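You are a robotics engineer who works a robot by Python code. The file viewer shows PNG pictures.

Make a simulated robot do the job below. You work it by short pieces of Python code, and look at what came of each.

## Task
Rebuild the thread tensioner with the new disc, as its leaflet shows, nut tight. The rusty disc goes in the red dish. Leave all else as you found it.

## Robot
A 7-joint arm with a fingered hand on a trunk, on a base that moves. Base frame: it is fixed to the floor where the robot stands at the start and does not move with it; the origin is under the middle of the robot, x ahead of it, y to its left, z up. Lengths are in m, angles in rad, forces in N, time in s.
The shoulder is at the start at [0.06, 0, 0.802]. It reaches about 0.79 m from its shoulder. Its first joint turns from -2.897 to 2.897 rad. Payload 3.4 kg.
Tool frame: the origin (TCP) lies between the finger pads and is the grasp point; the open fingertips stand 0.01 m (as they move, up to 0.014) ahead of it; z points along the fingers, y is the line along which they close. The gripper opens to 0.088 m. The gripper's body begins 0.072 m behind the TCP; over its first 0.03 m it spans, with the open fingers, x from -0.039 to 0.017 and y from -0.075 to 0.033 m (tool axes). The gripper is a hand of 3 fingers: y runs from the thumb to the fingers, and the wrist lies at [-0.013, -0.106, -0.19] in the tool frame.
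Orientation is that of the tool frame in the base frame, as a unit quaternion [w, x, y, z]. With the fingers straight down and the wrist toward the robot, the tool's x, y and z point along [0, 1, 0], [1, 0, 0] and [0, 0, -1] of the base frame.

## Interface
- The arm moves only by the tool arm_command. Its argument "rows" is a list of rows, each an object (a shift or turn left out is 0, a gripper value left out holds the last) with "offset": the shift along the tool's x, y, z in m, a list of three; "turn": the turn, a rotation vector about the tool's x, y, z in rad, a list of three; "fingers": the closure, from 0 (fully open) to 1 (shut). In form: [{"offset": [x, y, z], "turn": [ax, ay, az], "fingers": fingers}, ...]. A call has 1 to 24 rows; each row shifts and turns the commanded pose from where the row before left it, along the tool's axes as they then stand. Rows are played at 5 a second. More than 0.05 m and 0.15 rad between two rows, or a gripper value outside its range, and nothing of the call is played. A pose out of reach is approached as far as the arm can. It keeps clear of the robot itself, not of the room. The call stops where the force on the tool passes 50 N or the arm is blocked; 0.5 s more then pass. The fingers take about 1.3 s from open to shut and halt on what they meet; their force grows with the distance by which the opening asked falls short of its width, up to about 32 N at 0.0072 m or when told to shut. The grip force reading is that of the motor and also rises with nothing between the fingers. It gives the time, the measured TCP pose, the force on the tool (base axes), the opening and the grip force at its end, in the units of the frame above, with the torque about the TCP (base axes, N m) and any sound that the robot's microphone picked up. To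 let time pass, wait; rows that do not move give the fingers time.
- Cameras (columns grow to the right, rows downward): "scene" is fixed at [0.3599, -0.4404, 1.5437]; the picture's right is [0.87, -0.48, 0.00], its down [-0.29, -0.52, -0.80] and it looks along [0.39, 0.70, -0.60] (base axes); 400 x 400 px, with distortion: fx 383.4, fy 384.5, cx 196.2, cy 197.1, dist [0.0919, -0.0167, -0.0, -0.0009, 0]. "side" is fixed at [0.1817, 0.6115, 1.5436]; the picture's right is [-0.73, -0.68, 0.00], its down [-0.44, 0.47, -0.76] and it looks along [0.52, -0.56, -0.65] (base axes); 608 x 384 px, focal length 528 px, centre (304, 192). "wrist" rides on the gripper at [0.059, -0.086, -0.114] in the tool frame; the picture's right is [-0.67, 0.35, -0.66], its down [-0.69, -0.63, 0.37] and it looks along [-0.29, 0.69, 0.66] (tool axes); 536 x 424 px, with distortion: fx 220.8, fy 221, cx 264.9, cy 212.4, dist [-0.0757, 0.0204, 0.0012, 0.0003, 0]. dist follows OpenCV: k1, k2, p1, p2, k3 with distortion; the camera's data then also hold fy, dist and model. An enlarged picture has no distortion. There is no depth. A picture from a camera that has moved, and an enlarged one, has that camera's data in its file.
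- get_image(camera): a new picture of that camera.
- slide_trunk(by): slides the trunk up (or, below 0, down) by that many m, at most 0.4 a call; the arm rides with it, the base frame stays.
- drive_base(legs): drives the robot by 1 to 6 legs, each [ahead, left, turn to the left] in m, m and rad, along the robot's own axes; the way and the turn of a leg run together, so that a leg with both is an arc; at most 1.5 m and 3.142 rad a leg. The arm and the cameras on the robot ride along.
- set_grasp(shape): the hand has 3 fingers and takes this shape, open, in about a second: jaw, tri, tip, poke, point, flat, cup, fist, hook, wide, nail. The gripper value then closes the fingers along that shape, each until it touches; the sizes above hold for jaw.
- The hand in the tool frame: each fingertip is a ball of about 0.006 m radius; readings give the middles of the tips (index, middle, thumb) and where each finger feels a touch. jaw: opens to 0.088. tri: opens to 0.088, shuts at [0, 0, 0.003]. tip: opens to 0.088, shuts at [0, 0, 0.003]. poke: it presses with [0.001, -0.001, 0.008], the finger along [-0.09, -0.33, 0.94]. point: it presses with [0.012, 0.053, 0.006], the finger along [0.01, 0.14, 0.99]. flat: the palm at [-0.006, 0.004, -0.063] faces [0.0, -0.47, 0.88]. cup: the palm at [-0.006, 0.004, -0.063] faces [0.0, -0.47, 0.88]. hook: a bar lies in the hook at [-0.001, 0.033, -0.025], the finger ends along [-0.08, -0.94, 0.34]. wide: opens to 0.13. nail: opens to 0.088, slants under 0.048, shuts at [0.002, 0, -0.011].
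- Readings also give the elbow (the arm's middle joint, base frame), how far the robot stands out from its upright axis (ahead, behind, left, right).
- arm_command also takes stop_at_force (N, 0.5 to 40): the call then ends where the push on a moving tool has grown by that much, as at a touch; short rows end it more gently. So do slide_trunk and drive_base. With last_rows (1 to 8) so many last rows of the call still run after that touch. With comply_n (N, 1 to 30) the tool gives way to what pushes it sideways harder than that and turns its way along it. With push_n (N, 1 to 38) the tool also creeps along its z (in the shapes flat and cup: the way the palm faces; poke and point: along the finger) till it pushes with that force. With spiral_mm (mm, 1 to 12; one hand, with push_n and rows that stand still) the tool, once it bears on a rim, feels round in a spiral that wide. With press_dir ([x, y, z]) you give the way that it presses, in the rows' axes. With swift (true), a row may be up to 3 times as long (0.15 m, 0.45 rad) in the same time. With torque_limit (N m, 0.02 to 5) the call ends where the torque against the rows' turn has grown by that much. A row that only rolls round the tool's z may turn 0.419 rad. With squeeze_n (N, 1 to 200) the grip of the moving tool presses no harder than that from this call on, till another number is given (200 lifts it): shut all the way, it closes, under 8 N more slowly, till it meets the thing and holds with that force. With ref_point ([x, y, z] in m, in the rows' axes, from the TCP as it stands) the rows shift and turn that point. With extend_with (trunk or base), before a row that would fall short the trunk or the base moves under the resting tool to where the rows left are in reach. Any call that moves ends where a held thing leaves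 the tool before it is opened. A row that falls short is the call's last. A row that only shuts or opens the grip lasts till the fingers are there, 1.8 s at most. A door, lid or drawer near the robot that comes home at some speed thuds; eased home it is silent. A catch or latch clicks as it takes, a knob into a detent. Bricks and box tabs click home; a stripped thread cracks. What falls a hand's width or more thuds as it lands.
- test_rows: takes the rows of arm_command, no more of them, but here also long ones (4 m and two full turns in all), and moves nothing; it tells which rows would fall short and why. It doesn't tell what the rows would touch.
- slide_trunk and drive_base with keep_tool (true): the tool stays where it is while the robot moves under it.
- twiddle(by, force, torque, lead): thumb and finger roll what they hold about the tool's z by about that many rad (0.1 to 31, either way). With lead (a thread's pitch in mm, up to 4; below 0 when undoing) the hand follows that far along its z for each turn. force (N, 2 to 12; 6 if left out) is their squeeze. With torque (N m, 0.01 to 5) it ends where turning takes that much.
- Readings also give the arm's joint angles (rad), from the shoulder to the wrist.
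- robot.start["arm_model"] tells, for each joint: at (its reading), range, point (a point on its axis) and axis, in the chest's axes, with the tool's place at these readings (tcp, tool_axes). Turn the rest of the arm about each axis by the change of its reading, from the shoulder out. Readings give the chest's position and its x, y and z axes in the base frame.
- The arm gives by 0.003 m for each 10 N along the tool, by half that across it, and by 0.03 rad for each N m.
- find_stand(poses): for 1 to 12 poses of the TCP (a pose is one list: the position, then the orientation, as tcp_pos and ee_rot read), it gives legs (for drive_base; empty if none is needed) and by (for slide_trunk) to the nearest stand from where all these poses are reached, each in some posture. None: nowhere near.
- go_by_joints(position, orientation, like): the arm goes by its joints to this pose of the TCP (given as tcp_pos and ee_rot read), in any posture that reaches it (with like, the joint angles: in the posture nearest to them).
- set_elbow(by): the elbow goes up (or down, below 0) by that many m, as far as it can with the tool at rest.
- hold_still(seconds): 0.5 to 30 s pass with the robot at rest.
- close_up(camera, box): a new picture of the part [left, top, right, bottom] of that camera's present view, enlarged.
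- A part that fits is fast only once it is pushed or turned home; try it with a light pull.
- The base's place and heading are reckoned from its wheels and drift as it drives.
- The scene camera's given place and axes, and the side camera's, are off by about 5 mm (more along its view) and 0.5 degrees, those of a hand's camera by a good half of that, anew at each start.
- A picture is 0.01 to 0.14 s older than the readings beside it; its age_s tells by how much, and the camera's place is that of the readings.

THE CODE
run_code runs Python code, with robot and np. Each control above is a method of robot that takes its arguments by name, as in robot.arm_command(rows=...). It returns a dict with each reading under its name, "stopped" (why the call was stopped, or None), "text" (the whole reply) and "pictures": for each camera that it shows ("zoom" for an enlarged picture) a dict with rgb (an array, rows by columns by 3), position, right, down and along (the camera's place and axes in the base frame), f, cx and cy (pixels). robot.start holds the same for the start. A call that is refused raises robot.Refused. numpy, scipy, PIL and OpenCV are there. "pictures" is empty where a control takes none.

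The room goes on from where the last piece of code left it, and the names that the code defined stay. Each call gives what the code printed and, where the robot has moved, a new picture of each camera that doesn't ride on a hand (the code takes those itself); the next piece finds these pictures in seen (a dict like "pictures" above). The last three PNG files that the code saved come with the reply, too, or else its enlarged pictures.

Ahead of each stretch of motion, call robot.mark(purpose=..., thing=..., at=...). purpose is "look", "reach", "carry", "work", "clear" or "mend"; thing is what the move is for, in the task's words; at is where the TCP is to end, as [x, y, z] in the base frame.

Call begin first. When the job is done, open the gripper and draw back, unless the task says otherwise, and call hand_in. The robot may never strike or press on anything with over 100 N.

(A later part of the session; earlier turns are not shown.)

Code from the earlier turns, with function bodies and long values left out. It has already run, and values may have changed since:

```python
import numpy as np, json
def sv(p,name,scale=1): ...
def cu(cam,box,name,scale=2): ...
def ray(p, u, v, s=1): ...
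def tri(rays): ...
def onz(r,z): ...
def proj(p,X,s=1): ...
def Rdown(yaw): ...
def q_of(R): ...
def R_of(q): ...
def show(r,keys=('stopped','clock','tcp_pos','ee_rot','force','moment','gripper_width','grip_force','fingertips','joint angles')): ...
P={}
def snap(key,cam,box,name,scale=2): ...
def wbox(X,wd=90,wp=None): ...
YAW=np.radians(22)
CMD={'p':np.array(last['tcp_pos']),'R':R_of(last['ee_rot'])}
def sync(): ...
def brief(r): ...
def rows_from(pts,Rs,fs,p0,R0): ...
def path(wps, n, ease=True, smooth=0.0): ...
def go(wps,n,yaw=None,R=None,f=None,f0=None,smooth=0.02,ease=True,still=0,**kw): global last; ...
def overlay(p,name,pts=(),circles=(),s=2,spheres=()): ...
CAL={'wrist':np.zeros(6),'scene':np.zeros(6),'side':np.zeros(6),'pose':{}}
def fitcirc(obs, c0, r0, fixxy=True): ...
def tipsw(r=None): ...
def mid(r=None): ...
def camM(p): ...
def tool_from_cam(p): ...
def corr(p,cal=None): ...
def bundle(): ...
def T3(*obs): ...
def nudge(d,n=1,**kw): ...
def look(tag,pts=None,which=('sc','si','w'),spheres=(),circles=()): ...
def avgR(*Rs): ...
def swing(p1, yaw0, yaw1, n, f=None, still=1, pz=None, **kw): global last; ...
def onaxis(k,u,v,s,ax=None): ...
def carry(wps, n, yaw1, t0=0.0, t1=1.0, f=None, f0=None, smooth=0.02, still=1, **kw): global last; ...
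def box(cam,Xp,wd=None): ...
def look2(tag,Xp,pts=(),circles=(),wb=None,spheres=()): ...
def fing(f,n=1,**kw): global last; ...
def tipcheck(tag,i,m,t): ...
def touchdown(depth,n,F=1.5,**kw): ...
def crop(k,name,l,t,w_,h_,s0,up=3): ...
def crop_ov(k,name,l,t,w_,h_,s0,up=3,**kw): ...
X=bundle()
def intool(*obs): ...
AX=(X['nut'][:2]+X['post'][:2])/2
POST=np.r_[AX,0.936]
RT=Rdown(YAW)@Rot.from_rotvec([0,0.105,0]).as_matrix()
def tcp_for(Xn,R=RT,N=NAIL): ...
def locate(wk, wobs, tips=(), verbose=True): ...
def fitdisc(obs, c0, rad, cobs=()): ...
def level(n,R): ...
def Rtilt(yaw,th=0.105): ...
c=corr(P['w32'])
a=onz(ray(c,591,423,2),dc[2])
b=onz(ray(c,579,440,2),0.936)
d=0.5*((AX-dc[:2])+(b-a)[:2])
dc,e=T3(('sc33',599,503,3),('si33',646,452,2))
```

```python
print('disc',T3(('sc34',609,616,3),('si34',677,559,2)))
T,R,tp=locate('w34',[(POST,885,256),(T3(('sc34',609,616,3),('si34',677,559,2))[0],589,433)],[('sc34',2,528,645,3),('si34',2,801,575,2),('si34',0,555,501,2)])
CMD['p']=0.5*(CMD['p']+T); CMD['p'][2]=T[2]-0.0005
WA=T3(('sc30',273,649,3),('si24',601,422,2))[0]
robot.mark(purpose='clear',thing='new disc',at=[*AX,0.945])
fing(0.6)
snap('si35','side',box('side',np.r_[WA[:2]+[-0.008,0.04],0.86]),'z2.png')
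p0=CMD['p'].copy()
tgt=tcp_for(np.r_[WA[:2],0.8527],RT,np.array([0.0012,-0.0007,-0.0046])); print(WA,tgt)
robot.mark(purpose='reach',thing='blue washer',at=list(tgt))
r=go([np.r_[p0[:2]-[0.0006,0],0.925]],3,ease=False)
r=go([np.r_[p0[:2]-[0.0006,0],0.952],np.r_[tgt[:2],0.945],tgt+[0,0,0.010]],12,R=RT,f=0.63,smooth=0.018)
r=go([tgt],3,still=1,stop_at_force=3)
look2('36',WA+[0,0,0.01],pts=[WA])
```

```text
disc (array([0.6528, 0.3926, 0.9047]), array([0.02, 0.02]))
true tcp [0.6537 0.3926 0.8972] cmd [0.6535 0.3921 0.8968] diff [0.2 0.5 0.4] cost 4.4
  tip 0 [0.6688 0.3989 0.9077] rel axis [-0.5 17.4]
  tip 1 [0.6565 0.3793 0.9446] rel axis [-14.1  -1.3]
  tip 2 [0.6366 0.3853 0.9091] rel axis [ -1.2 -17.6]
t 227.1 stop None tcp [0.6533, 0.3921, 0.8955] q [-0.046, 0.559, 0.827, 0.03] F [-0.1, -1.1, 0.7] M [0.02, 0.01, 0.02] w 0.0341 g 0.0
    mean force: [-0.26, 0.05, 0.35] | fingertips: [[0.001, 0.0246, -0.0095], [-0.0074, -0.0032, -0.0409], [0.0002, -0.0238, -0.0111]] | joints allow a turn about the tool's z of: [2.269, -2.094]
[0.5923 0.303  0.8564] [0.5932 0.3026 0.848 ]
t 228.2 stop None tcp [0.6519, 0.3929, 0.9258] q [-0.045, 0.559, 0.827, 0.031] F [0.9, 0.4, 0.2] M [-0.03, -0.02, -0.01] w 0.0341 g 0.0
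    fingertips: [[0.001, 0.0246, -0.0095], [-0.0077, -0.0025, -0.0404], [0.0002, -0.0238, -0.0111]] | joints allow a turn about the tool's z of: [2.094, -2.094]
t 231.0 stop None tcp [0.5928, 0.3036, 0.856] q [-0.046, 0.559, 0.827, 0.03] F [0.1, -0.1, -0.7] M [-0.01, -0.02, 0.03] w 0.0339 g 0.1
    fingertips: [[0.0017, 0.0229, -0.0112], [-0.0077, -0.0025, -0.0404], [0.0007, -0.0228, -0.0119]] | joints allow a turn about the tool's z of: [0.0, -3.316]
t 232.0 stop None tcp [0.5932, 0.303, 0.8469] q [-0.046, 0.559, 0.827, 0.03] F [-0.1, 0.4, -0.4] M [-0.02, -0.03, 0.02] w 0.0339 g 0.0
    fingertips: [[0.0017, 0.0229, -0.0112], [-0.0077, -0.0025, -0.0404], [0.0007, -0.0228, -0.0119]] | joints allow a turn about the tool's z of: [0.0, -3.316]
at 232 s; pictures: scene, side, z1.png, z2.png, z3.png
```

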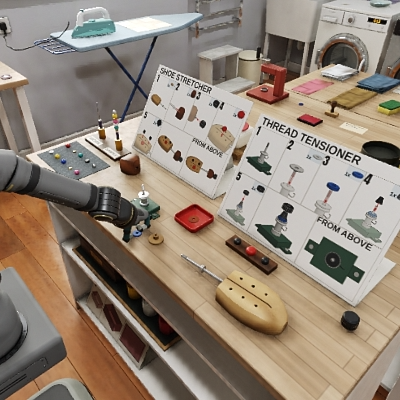

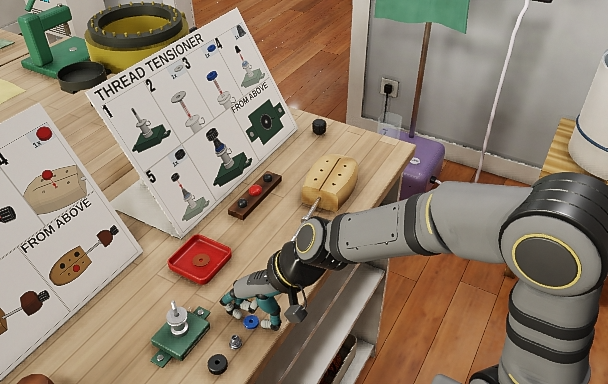

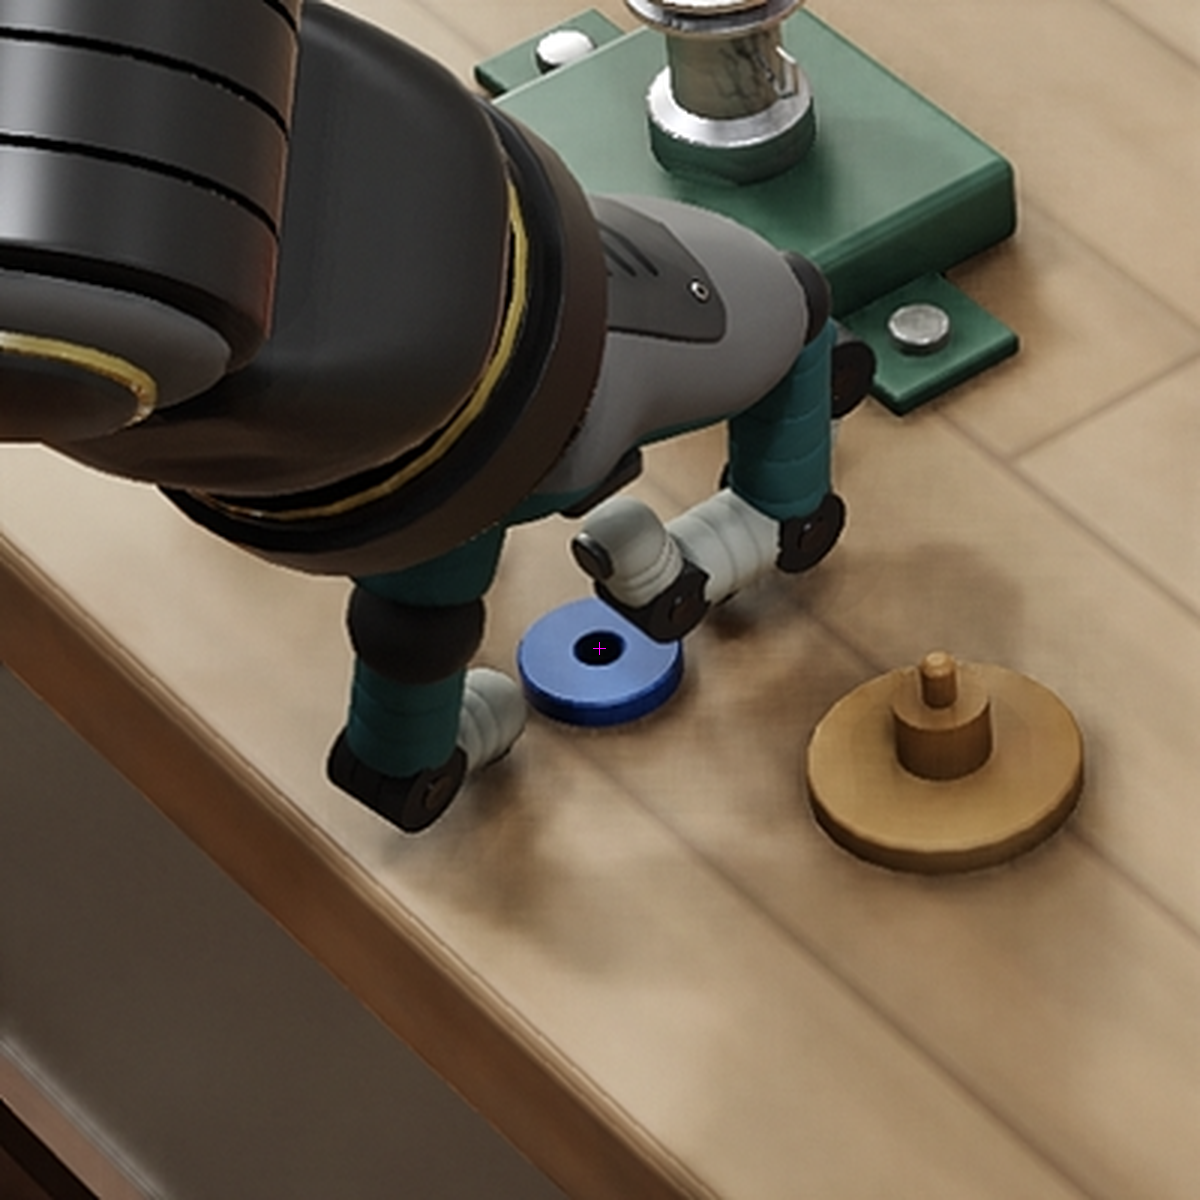

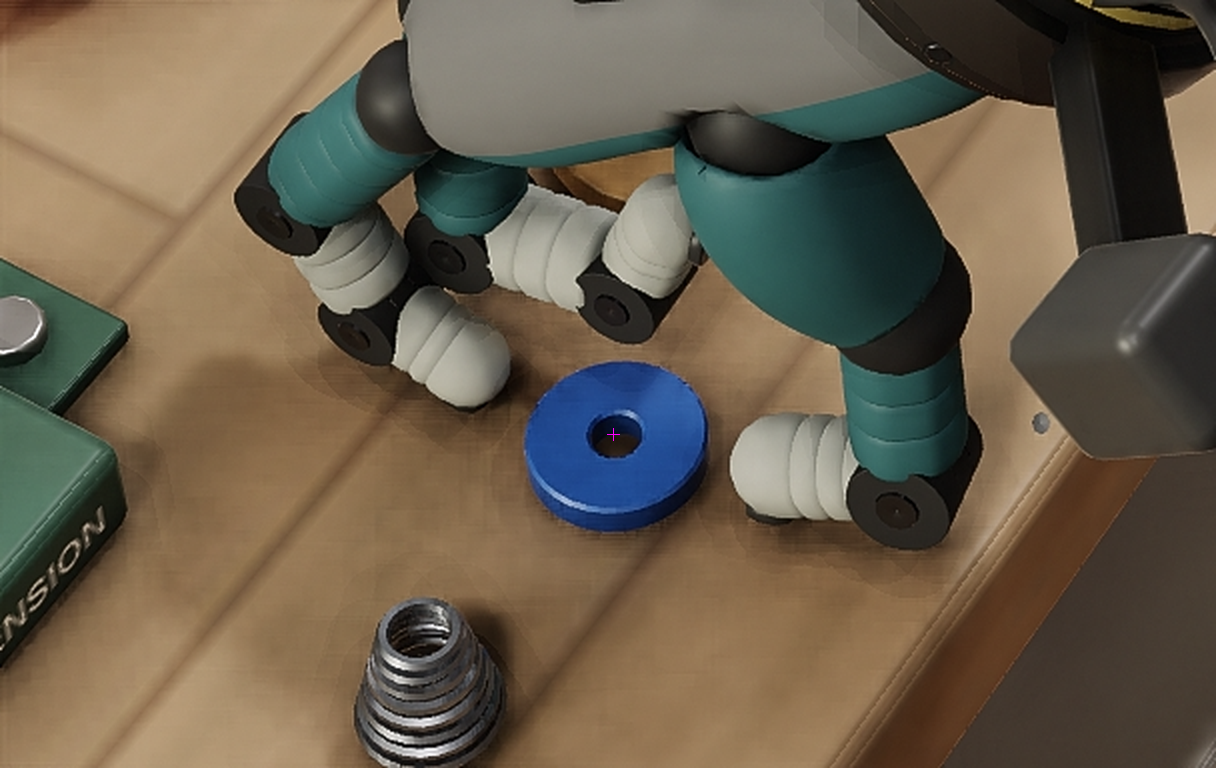

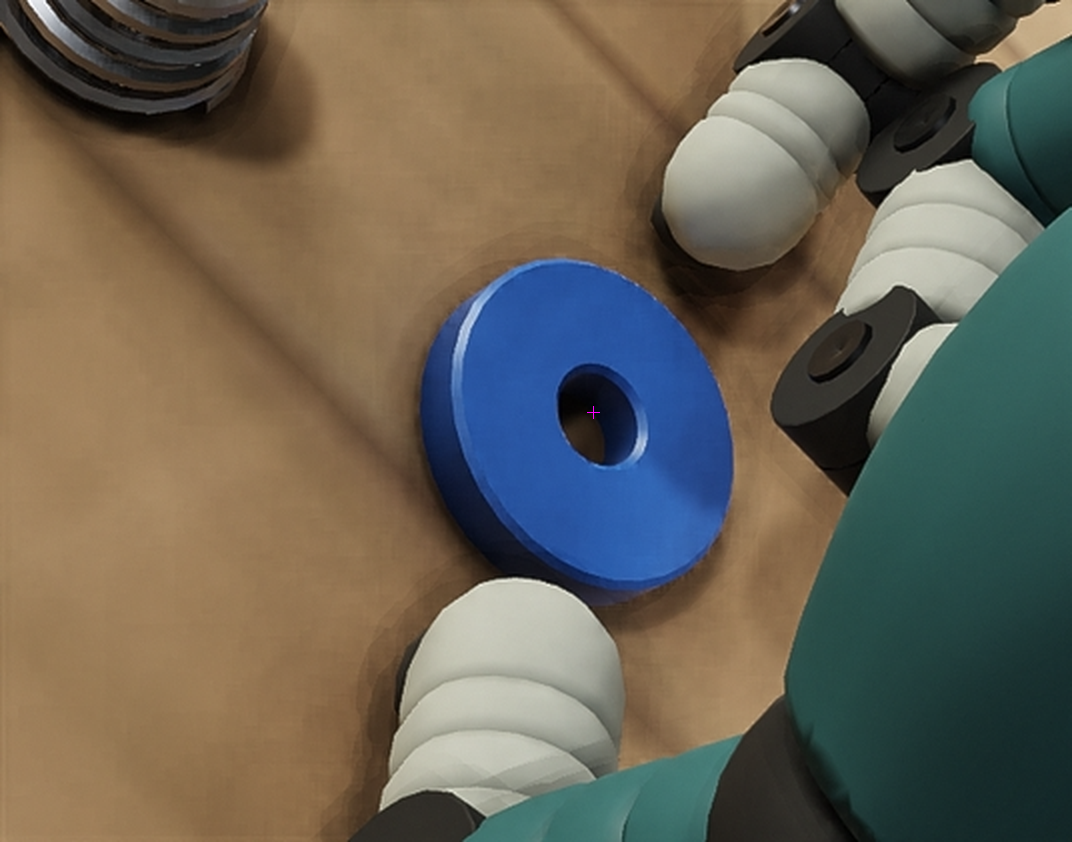

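```python
WA,e=T3(('sc36',599,648,3),('si36',615,434,2)); print(WA,e)
T,R,tp=locate('w36',[(WA,602,416)],[('sc36',2,487,708,3),('si36',2,778,463,2),('si36',0,466,362,2),('w36',0,739,194,2),('w36',2,513,688,2),('sc36',1,622,539,3)])
for t in tp: print(np.round(1000*Rdown(YAW).T@(t-WA),1))
# the earlier good grip, before shutting, after its correction
T20,R20=CAL['tool']['w20']; print('before',np.round(1000*Rdown(YAW).T@(T20+[-0.0008,-0.0016,0.0002]-X['wash']),1),'now',np.round(1000*Rdown(YAW).T@(T-WA),1))
```

```text
[0.5922 0.3029 0.8566] [0.1 0.1]
true tcp [0.5921 0.3025 0.8483] cmd [0.5932 0.3026 0.848 ] diff [-1.1 -0.1  0.3] cost 9.7
  tip 0 [0.6132 0.3103 0.8599] rel axis [-61.9 -67.4]
  tip 1 [0.5938 0.2903 0.8873] rel axis [-73.2 -92.8]
  tip 2 [0.571  0.2935 0.8606] rel axis [ -61.7 -112.8]
[-1.  22.2 -3.3]
[-12.3  -3.2 -30.7]
[ -0.8 -23.2  -4. ]
before [0.2 1.  8.5] now [-0.3 -0.2  8.3]
at 232 s; pictures: none, as the robot has not moved
```

```python
CMD['p']=T.copy()
r=go([T+Rdown(YAW)@np.array([0.0,0.0007,0.0004])],1,f=0.69,squeeze_n=5)
r=fing(1.0,2,squeeze_n=5)
robot.mark(purpose='carry',thing='blue washer (onto the post)',at=[*AX,0.901])
r=nudge([0,0,0.016],3)
if not r['stopped'] and 'touch' in r['text']:
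    p0=CMD['p'].copy(); tgt=np.r_[AX+(p0[:2]-WA[:2]),0.9475-0.0085]
    r=go([np.r_[p0[:2],0.955],np.r_[tgt[:2],0.958],tgt],12,smooth=0.025,still=2)
    look('37',pts=[POST,np.r_[AX,0.9475]])
else: look2('37',WA+[0,0,0.01],pts=[WA])
```

```text
t 233.4 stop None tcp [0.5925, 0.3032, 0.8476] q [-0.045, 0.559, 0.827, 0.031] F [-0.1, -0.5, -0.6] M [-0.01, 0.01, 0.01] w 0.0273 g 0.1
    fingertips: [[0.0006, 0.0195, -0.0109], [-0.0077, -0.0025, -0.0404], [0.0018, -0.0203, -0.0117]] | joints allow a turn about the tool's z of: [0.0, -3.316]
t 234.9 stop None tcp [0.5935, 0.3022, 0.8482] q [-0.045, 0.559, 0.827, 0.031] F [-0.1, 1.4, 1.4] M [0.04, 0.04, -0.01] w 0.0174 g 5.3
    mean force: [-0.04, 0.0, 1.0] | fingertips: [[0.0018, 0.0139, -0.0103], [-0.0071, -0.0028, -0.0451], [0.0021, -0.0169, -0.0111]] | touch: [[-0.0005, 0.0098, -0.0062], -, [-0.0006, -0.0122, -0.0054]] | joints allow a turn about the tool's z of: [0.0, -3.316]
t 236.1 stop None tcp [0.5927, 0.3031, 0.8617] q [-0.046, 0.559, 0.827, 0.03] F [-0.3, 0.2, -0.1] M [0.0, -0.01, -0.01] w 0.0168 g 5.1
    fingertips: [[0.0018, 0.0139, -0.0103], [-0.0079, -0.0018, -0.047], [0.0021, -0.0169, -0.0111]] | touch: [[-0.0009, 0.0098, -0.0058], -, [-0.0013, -0.0121, -0.0043]] | joints allow a turn about the tool's z of: [0.0, -3.316]
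t 239.0 stop None tcp [0.6527, 0.3949, 0.9372] q [-0.046, 0.559, 0.827, 0.03] F [0.6, 0.1, -0.4] M [-0.02, 0.02, -0.01] w 0.0168 g 4.7
    mean force: [0.13, 0.26, 0.11] | fingertips: [[0.0018, 0.0139, -0.0103], [-0.0066, -0.0027, -0.0483], [0.0021, -0.0169, -0.0111]] | touch: [[-0.0021, 0.0096, -0.0051], -, [-0.0022, -0.0119, -0.0052]] | joints allow a turn about the tool's z of: [2.094, -2.094]
at 239 s; pictures: scene, side, z1.png, z2.png, z3.png
```

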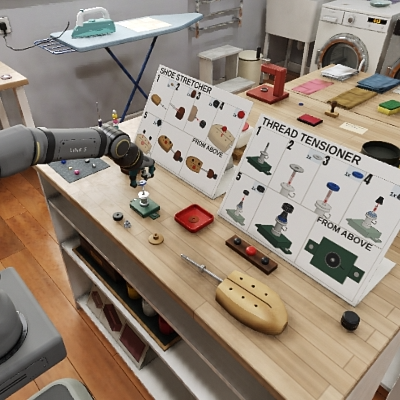

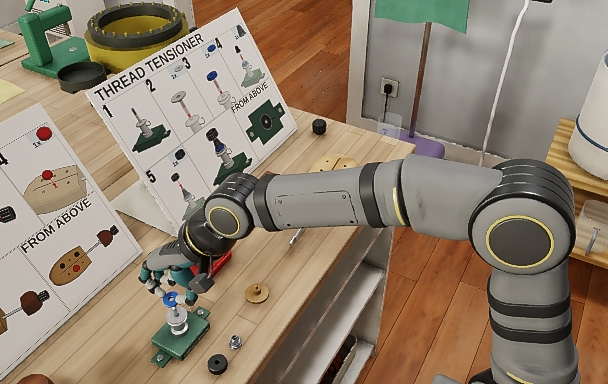

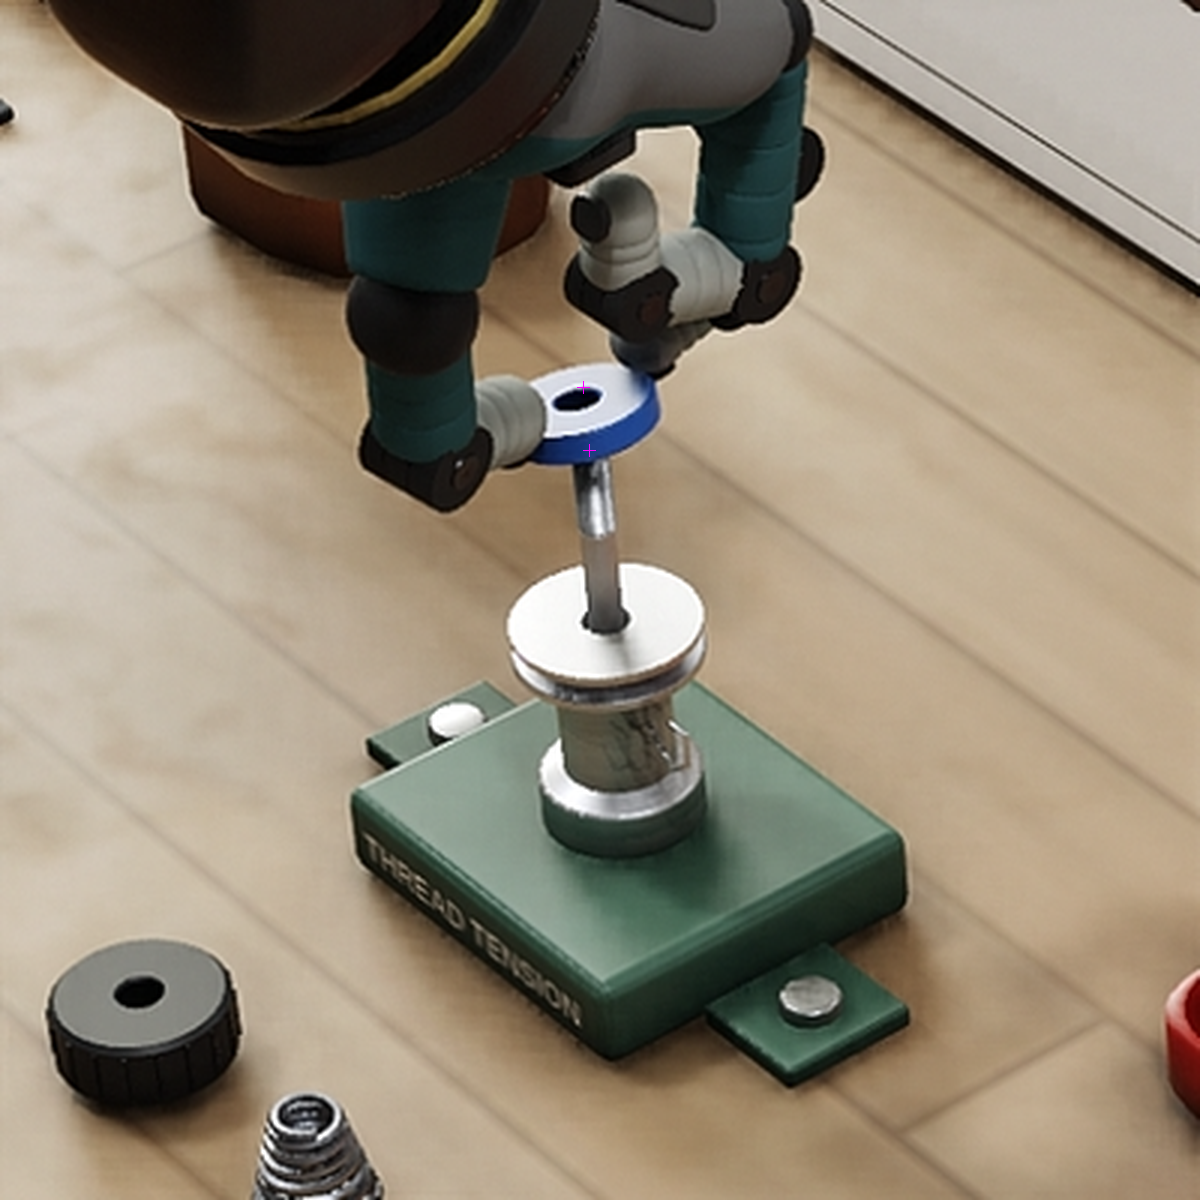

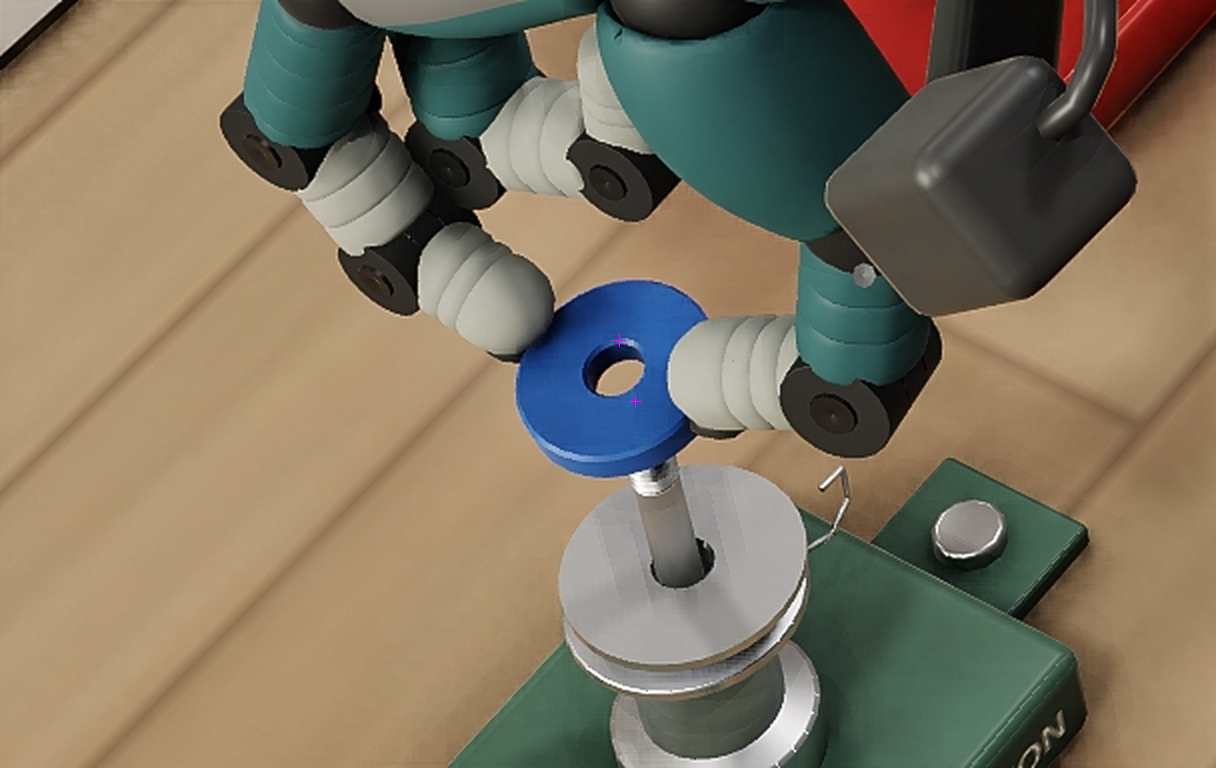

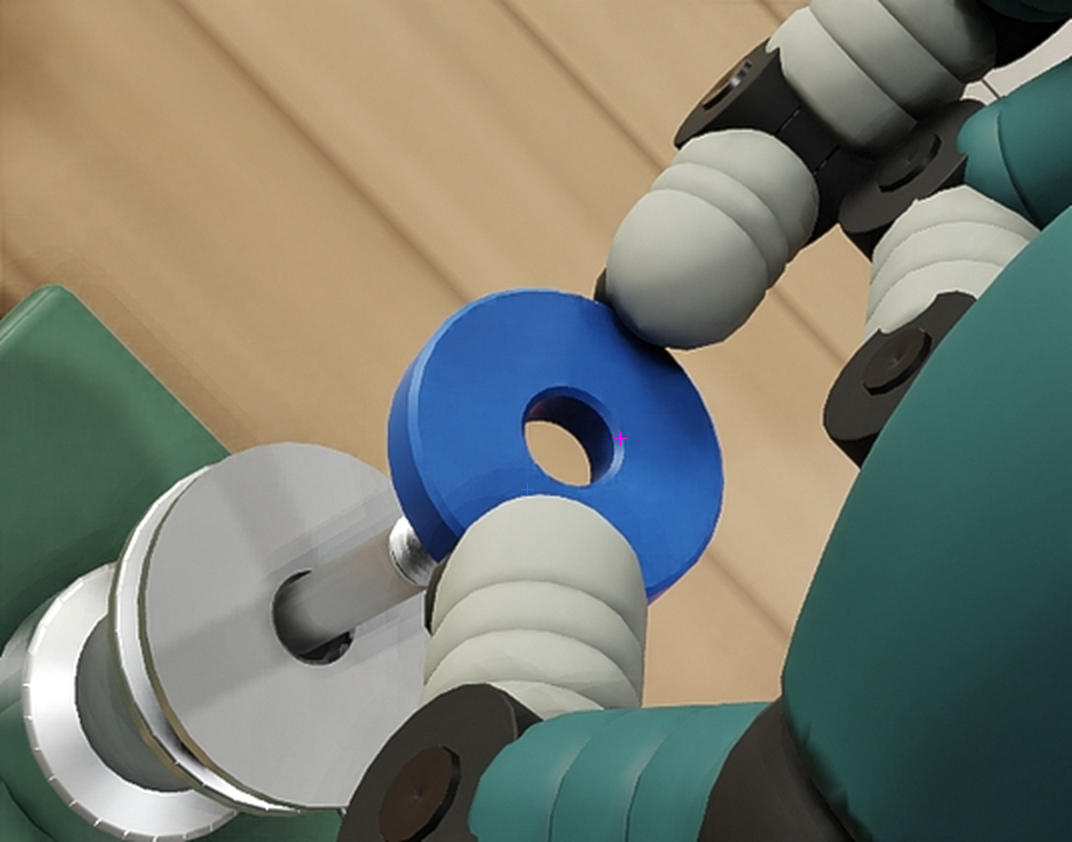

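```python
wc,e=T3(('sc37',577,399,3),('si37',614,368,2)); print(wc,e)
c,n,e=fitdisc([('sc37',654,385,3),('sc37',610,364,3),('sc37',545,375,3),('sc37',560,436,3),('sc37',628,416,3),('si37',517,388,2),('si37',637,281,2),('si37',592,461,2),('si37',560,310,2),('si37',690,298,2),('si37',660,441,2),('si37',540,444,2)],wc,0.0117,[('sc37',577,399,3),('si37',614,368,2)])
print(c,n,e,'n in tool xy',Rdown(YAW).T@n)
def relevel(c,n,cnew,nrows=3,**kw):
    Rl=level(n,CMD['R']); off=CMD['R'].T@(c-CMD['p'])
    return go([np.array(cnew)-Rl@off],nrows,R=Rl,**kw)
r=relevel(c,n,np.r_[AX,0.9445],3,still=1)
look('38',pts=[POST,np.r_[AX,0.9445]])
```

```text
[0.6519 0.3947 0.9445] [0. 0.]
[0.6518 0.3948 0.9443] [-0.0612  0.1908  0.9797] [ 0.18 -0.06  0.14 -0.07  0.13 -0.    0.15  0.25 -0.1   0.33  0.32  0.3 ] n in tool xy [ 0.1998  0.0147 -0.9797]
t 240.1 stop None tcp [0.6541, 0.3924, 0.9393] q [-0.123, 0.551, 0.82, 0.091] F [0.6, 0.7, 0.2] M [0.02, 0.01, 0.01] w 0.0167 g 5.6
    fingertips: [[0.0018, 0.0139, -0.0103], [-0.0066, -0.0027, -0.0483], [0.0021, -0.0169, -0.0111]] | touch: [[-0.0024, 0.0102, -0.006], -, [-0.0025, -0.0122, -0.0049]] | joints allow a turn about the tool's z of: [2.094, -2.094]
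at 240 s; pictures: scene, side, z1.png, z2.png, z3.png
```

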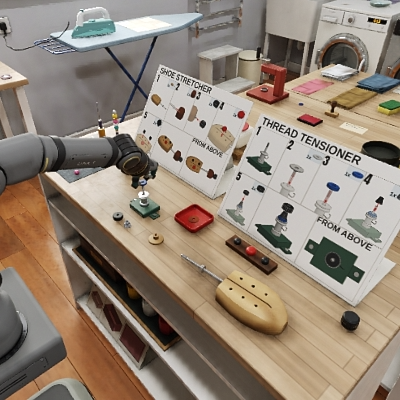

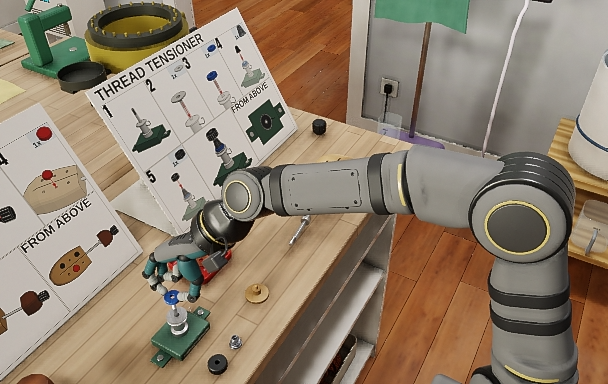

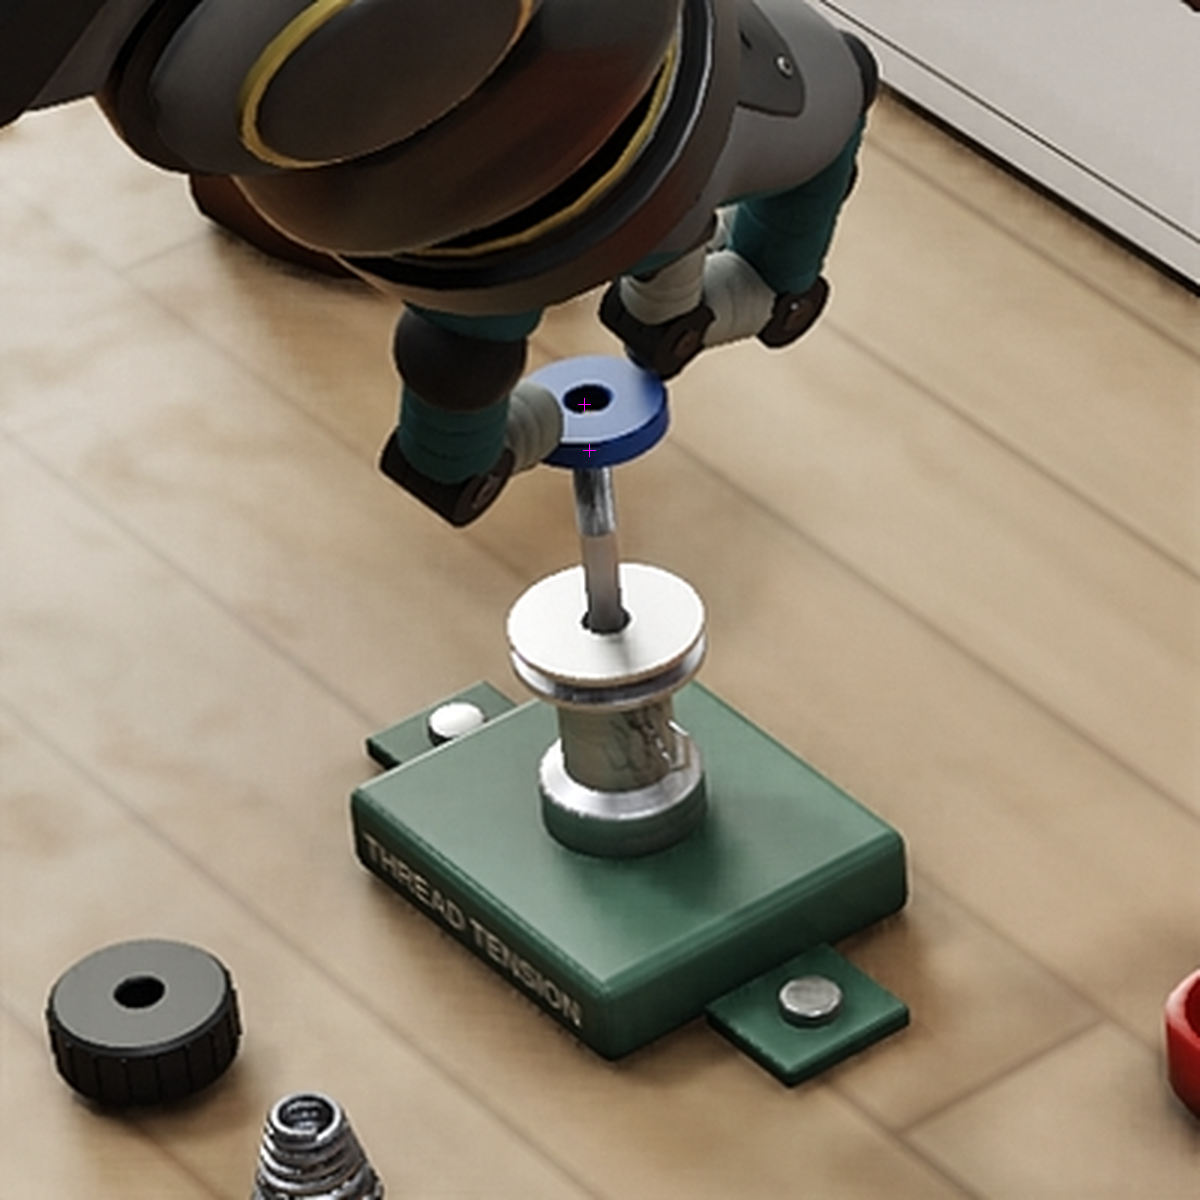

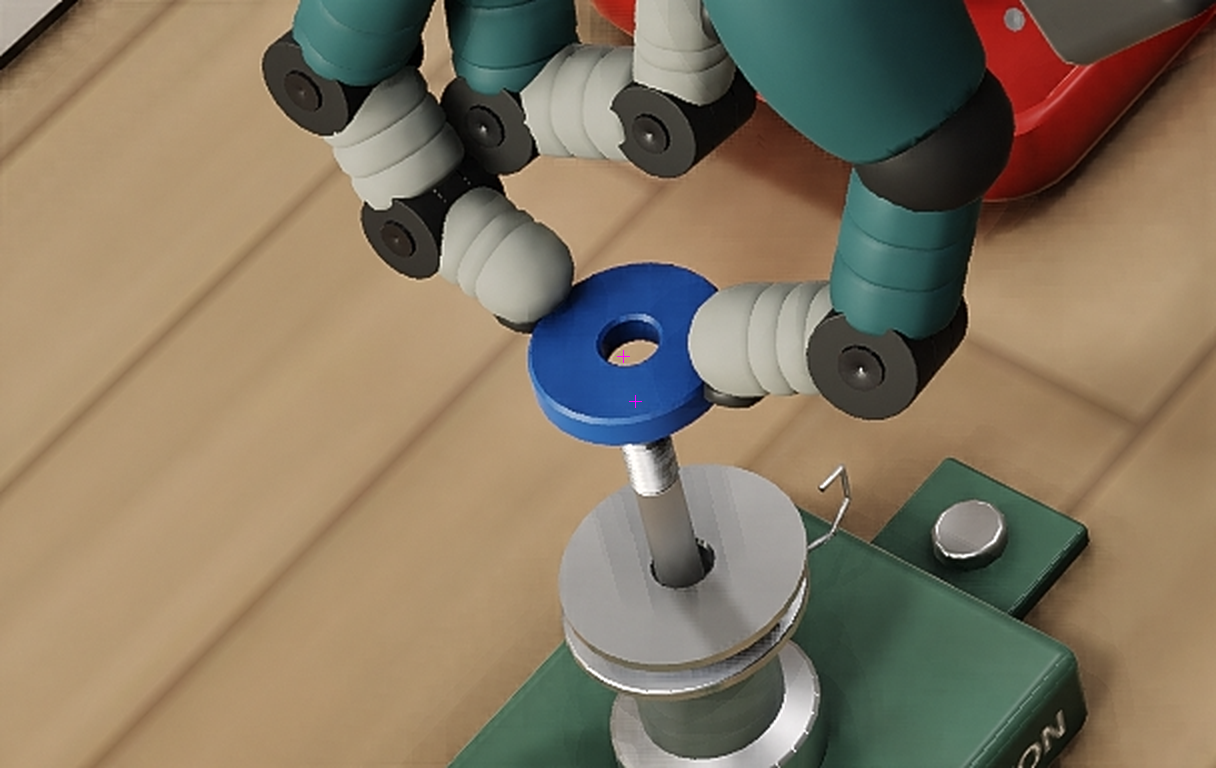

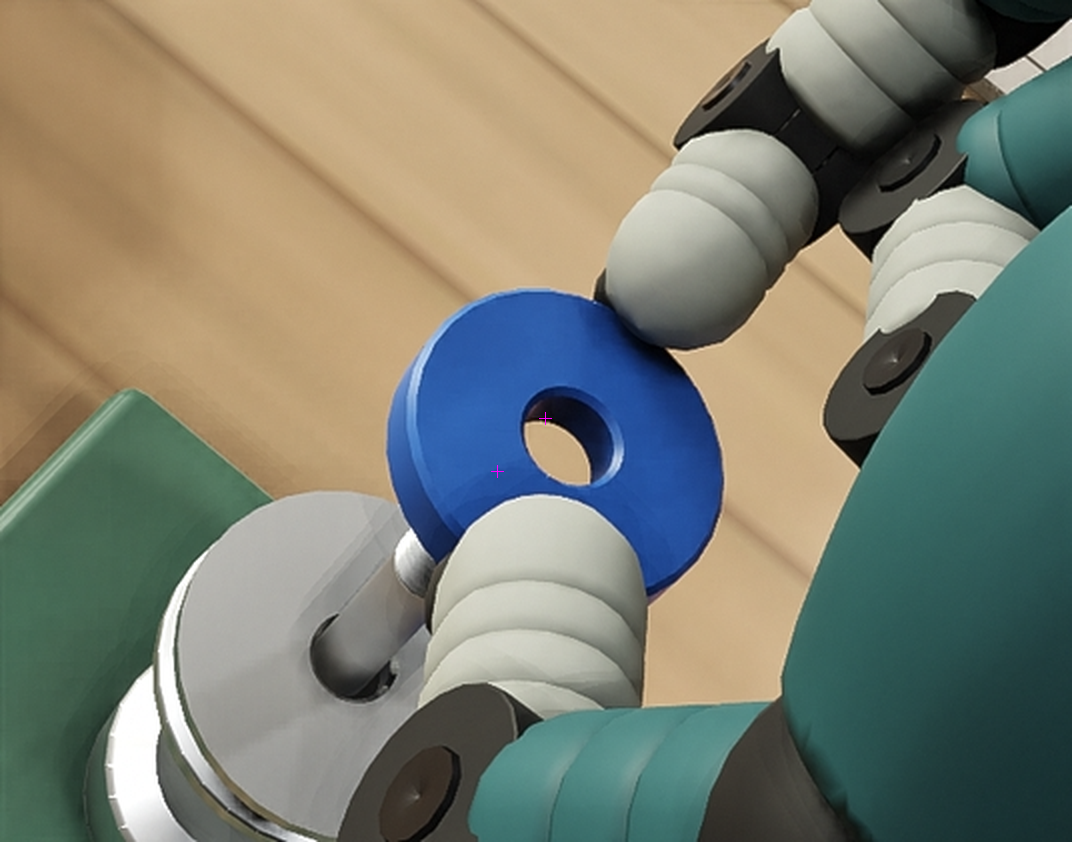

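```python
wc,e=T3(('sc38',587,398,3),('si38',630,340,2)); print(wc,e,1000*(wc[:2]-AX))
d=AX-wc[:2]
r=nudge([d[0],d[1],-0.003],1)
r=touchdown(wc[2]-0.003-0.928,6,2.0)
look('39',pts=[POST])
```

```text
[0.6524 0.3916 0.9464] [0.04 0.04] [-0.0123 -1.3025]
t 240.6 stop None tcp [0.6545, 0.3942, 0.9352] q [-0.124, 0.551, 0.82, 0.092] F [0.1, -0.2, -0.2] M [0.0, -0.01, 0.02] w 0.0167 g 5.4
    fingertips: [[0.0018, 0.0139, -0.0103], [-0.0066, -0.0027, -0.0483], [0.0021, -0.0169, -0.0111]] | touch: [[-0.002, 0.0093, -0.0057], -, [-0.0021, -0.0123, -0.0056]] | joints allow a turn about the tool's z of: [2.094, -2.094]
t 242.2 stop None tcp [0.6547, 0.3935, 0.9196] q [-0.124, 0.551, 0.82, 0.092] F [0.3, 1.0, 0.1] M [0.0, -0.03, -0.01] w 0.0167 g 5.4
    fingertips: [[0.0018, 0.0139, -0.0103], [-0.0066, -0.0027, -0.0483], [0.0021, -0.0169, -0.0111]] | touch: [[-0.0017, 0.0101, -0.0059], -, [-0.0023, -0.012, -0.0051]] | joints allow a turn about the tool's z of: [2.269, -2.094]
at 242 s; pictures: scene, side, z1.png, z2.png, z3.png
```

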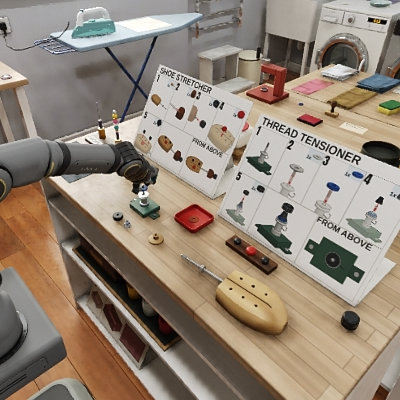

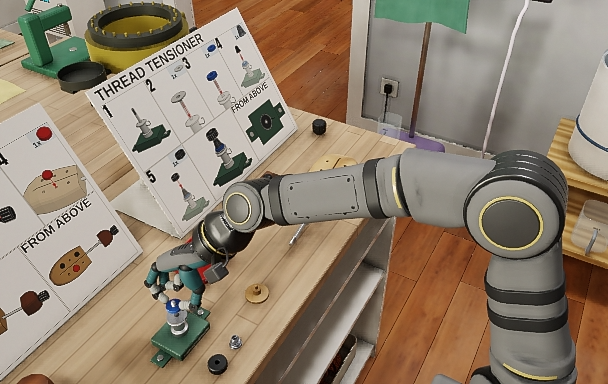

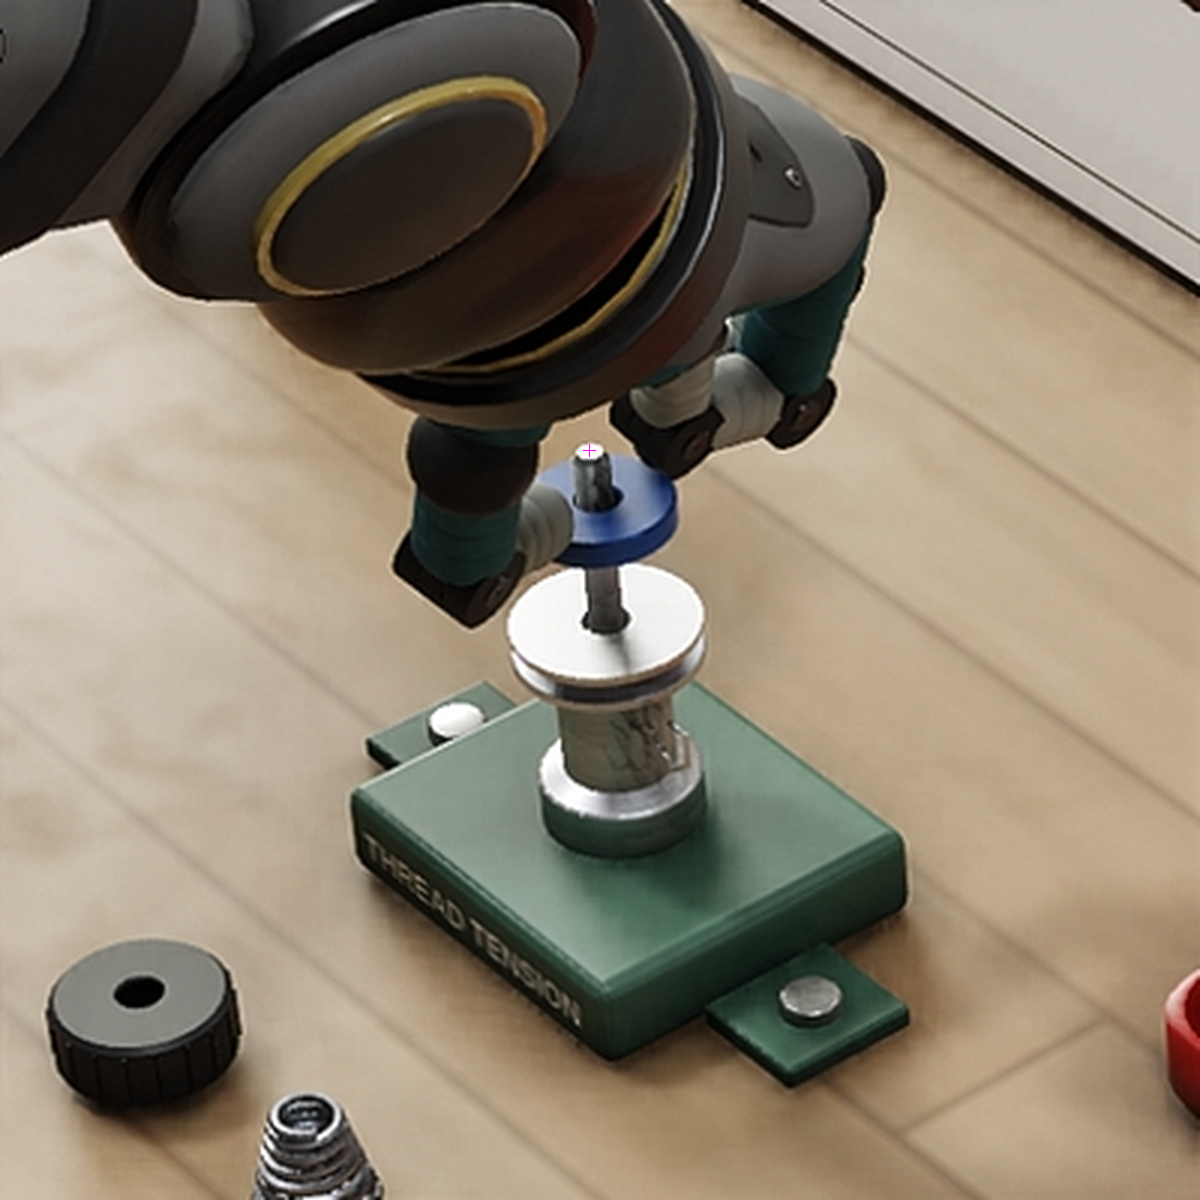

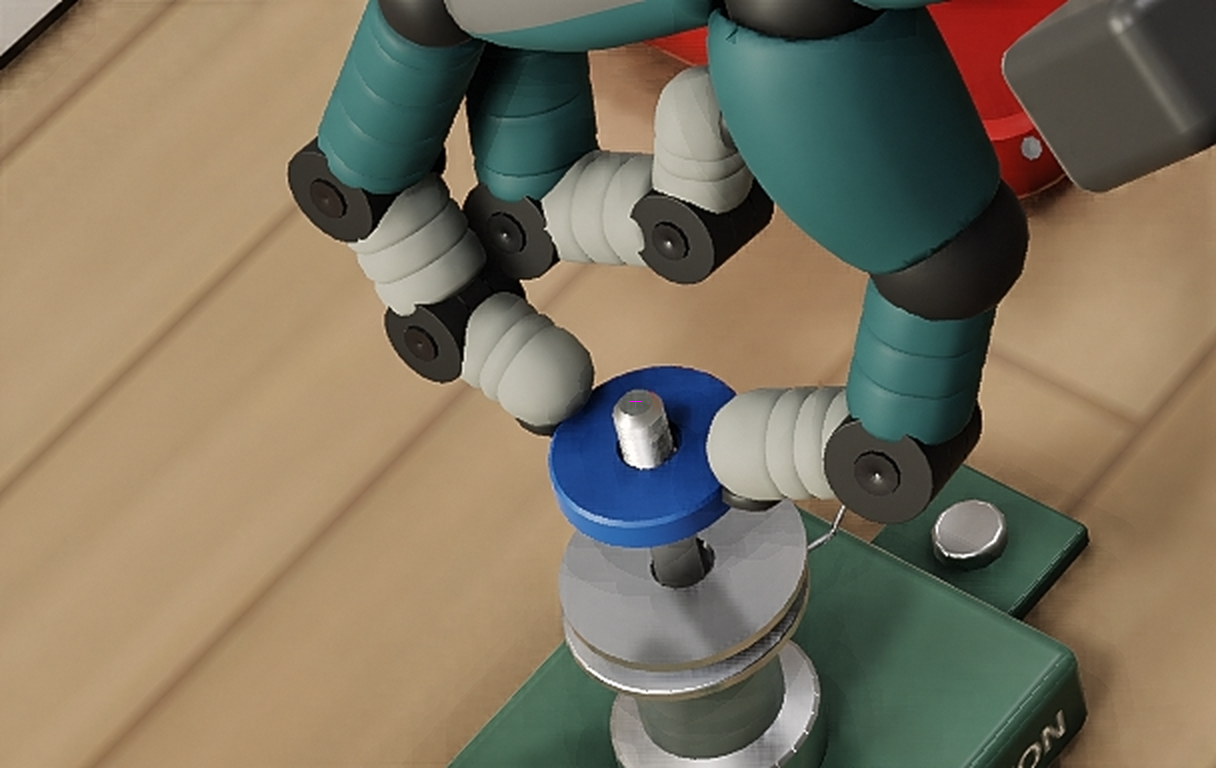

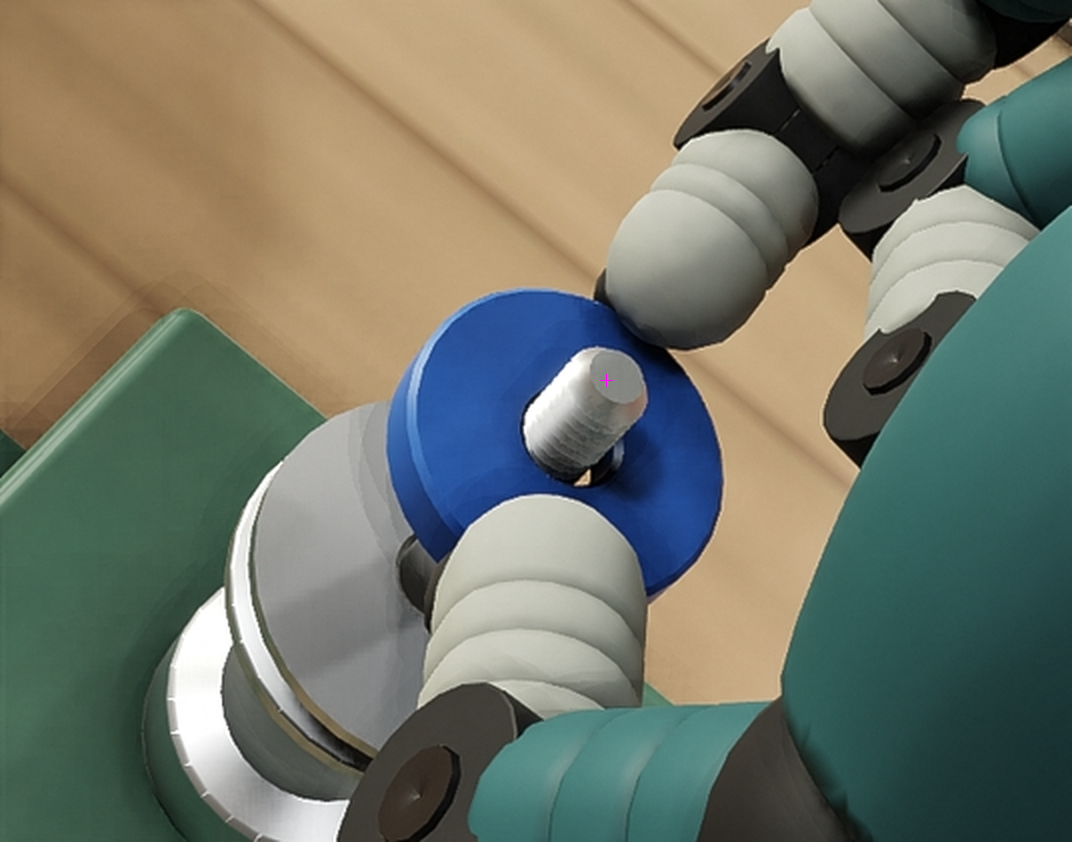

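```python
wc,e=T3(('sc39',599,497,3),('si39',648,443,2)); print(wc,e,1000*(wc[:2]-AX))
r=nudge([-0.0006,0.0003,-0.004],1)
r=touchdown(wc[2]-0.004-0.9093+0.002,6,2.5)
look('40',pts=[POST,np.r_[AX,0.9093]])
```

```text
[0.653  0.3925 0.9273] [0.05 0.05] [ 0.5456 -0.4633]
t 242.7 stop None tcp [0.6548, 0.3929, 0.916] q [-0.124, 0.551, 0.82, 0.092] F [0.3, -0.6, -0.4] M [-0.02, -0.03, -0.01] w 0.0167 g 5.3
    fingertips: [[0.0018, 0.0139, -0.0103], [-0.0066, -0.0027, -0.0483], [0.0021, -0.0169, -0.0111]] | touch: [[-0.0013, 0.0099, -0.0058], -, [-0.0031, -0.0117, -0.005]] | joints allow a turn about the tool's z of: [2.269, -2.094]
t 244.6 stop stopped in row 6: the force on the tool changed by as much as was asked; the commanded pose now lies on the row's line, as far along as the tool got tcp [0.6533, 0.3932, 0.9014] q [-0.124, 0.551, 0.82, 0.092] F [0.4, -1.0, 0.3] M [0.0, 0.0, -0.01] w 0.0168 g 4.9
    fingertips: [[0.0018, 0.0139, -0.0103], [-0.0066, -0.0027, -0.0483], [0.0021, -0.0169, -0.0111]] | touch: [[-0.0008, 0.0101, -0.0061], -, [-0.0013, -0.0122, -0.0047]] | joints allow a turn about the tool's z of: [2.269, -2.094] | stopped in row 6: the force on the tool changed by as much as was asked; the commanded pose now lies on the row's line, as far along as the tool got
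at 245 s; pictures: scene, side, z1.png, z2.png, z3.png
```

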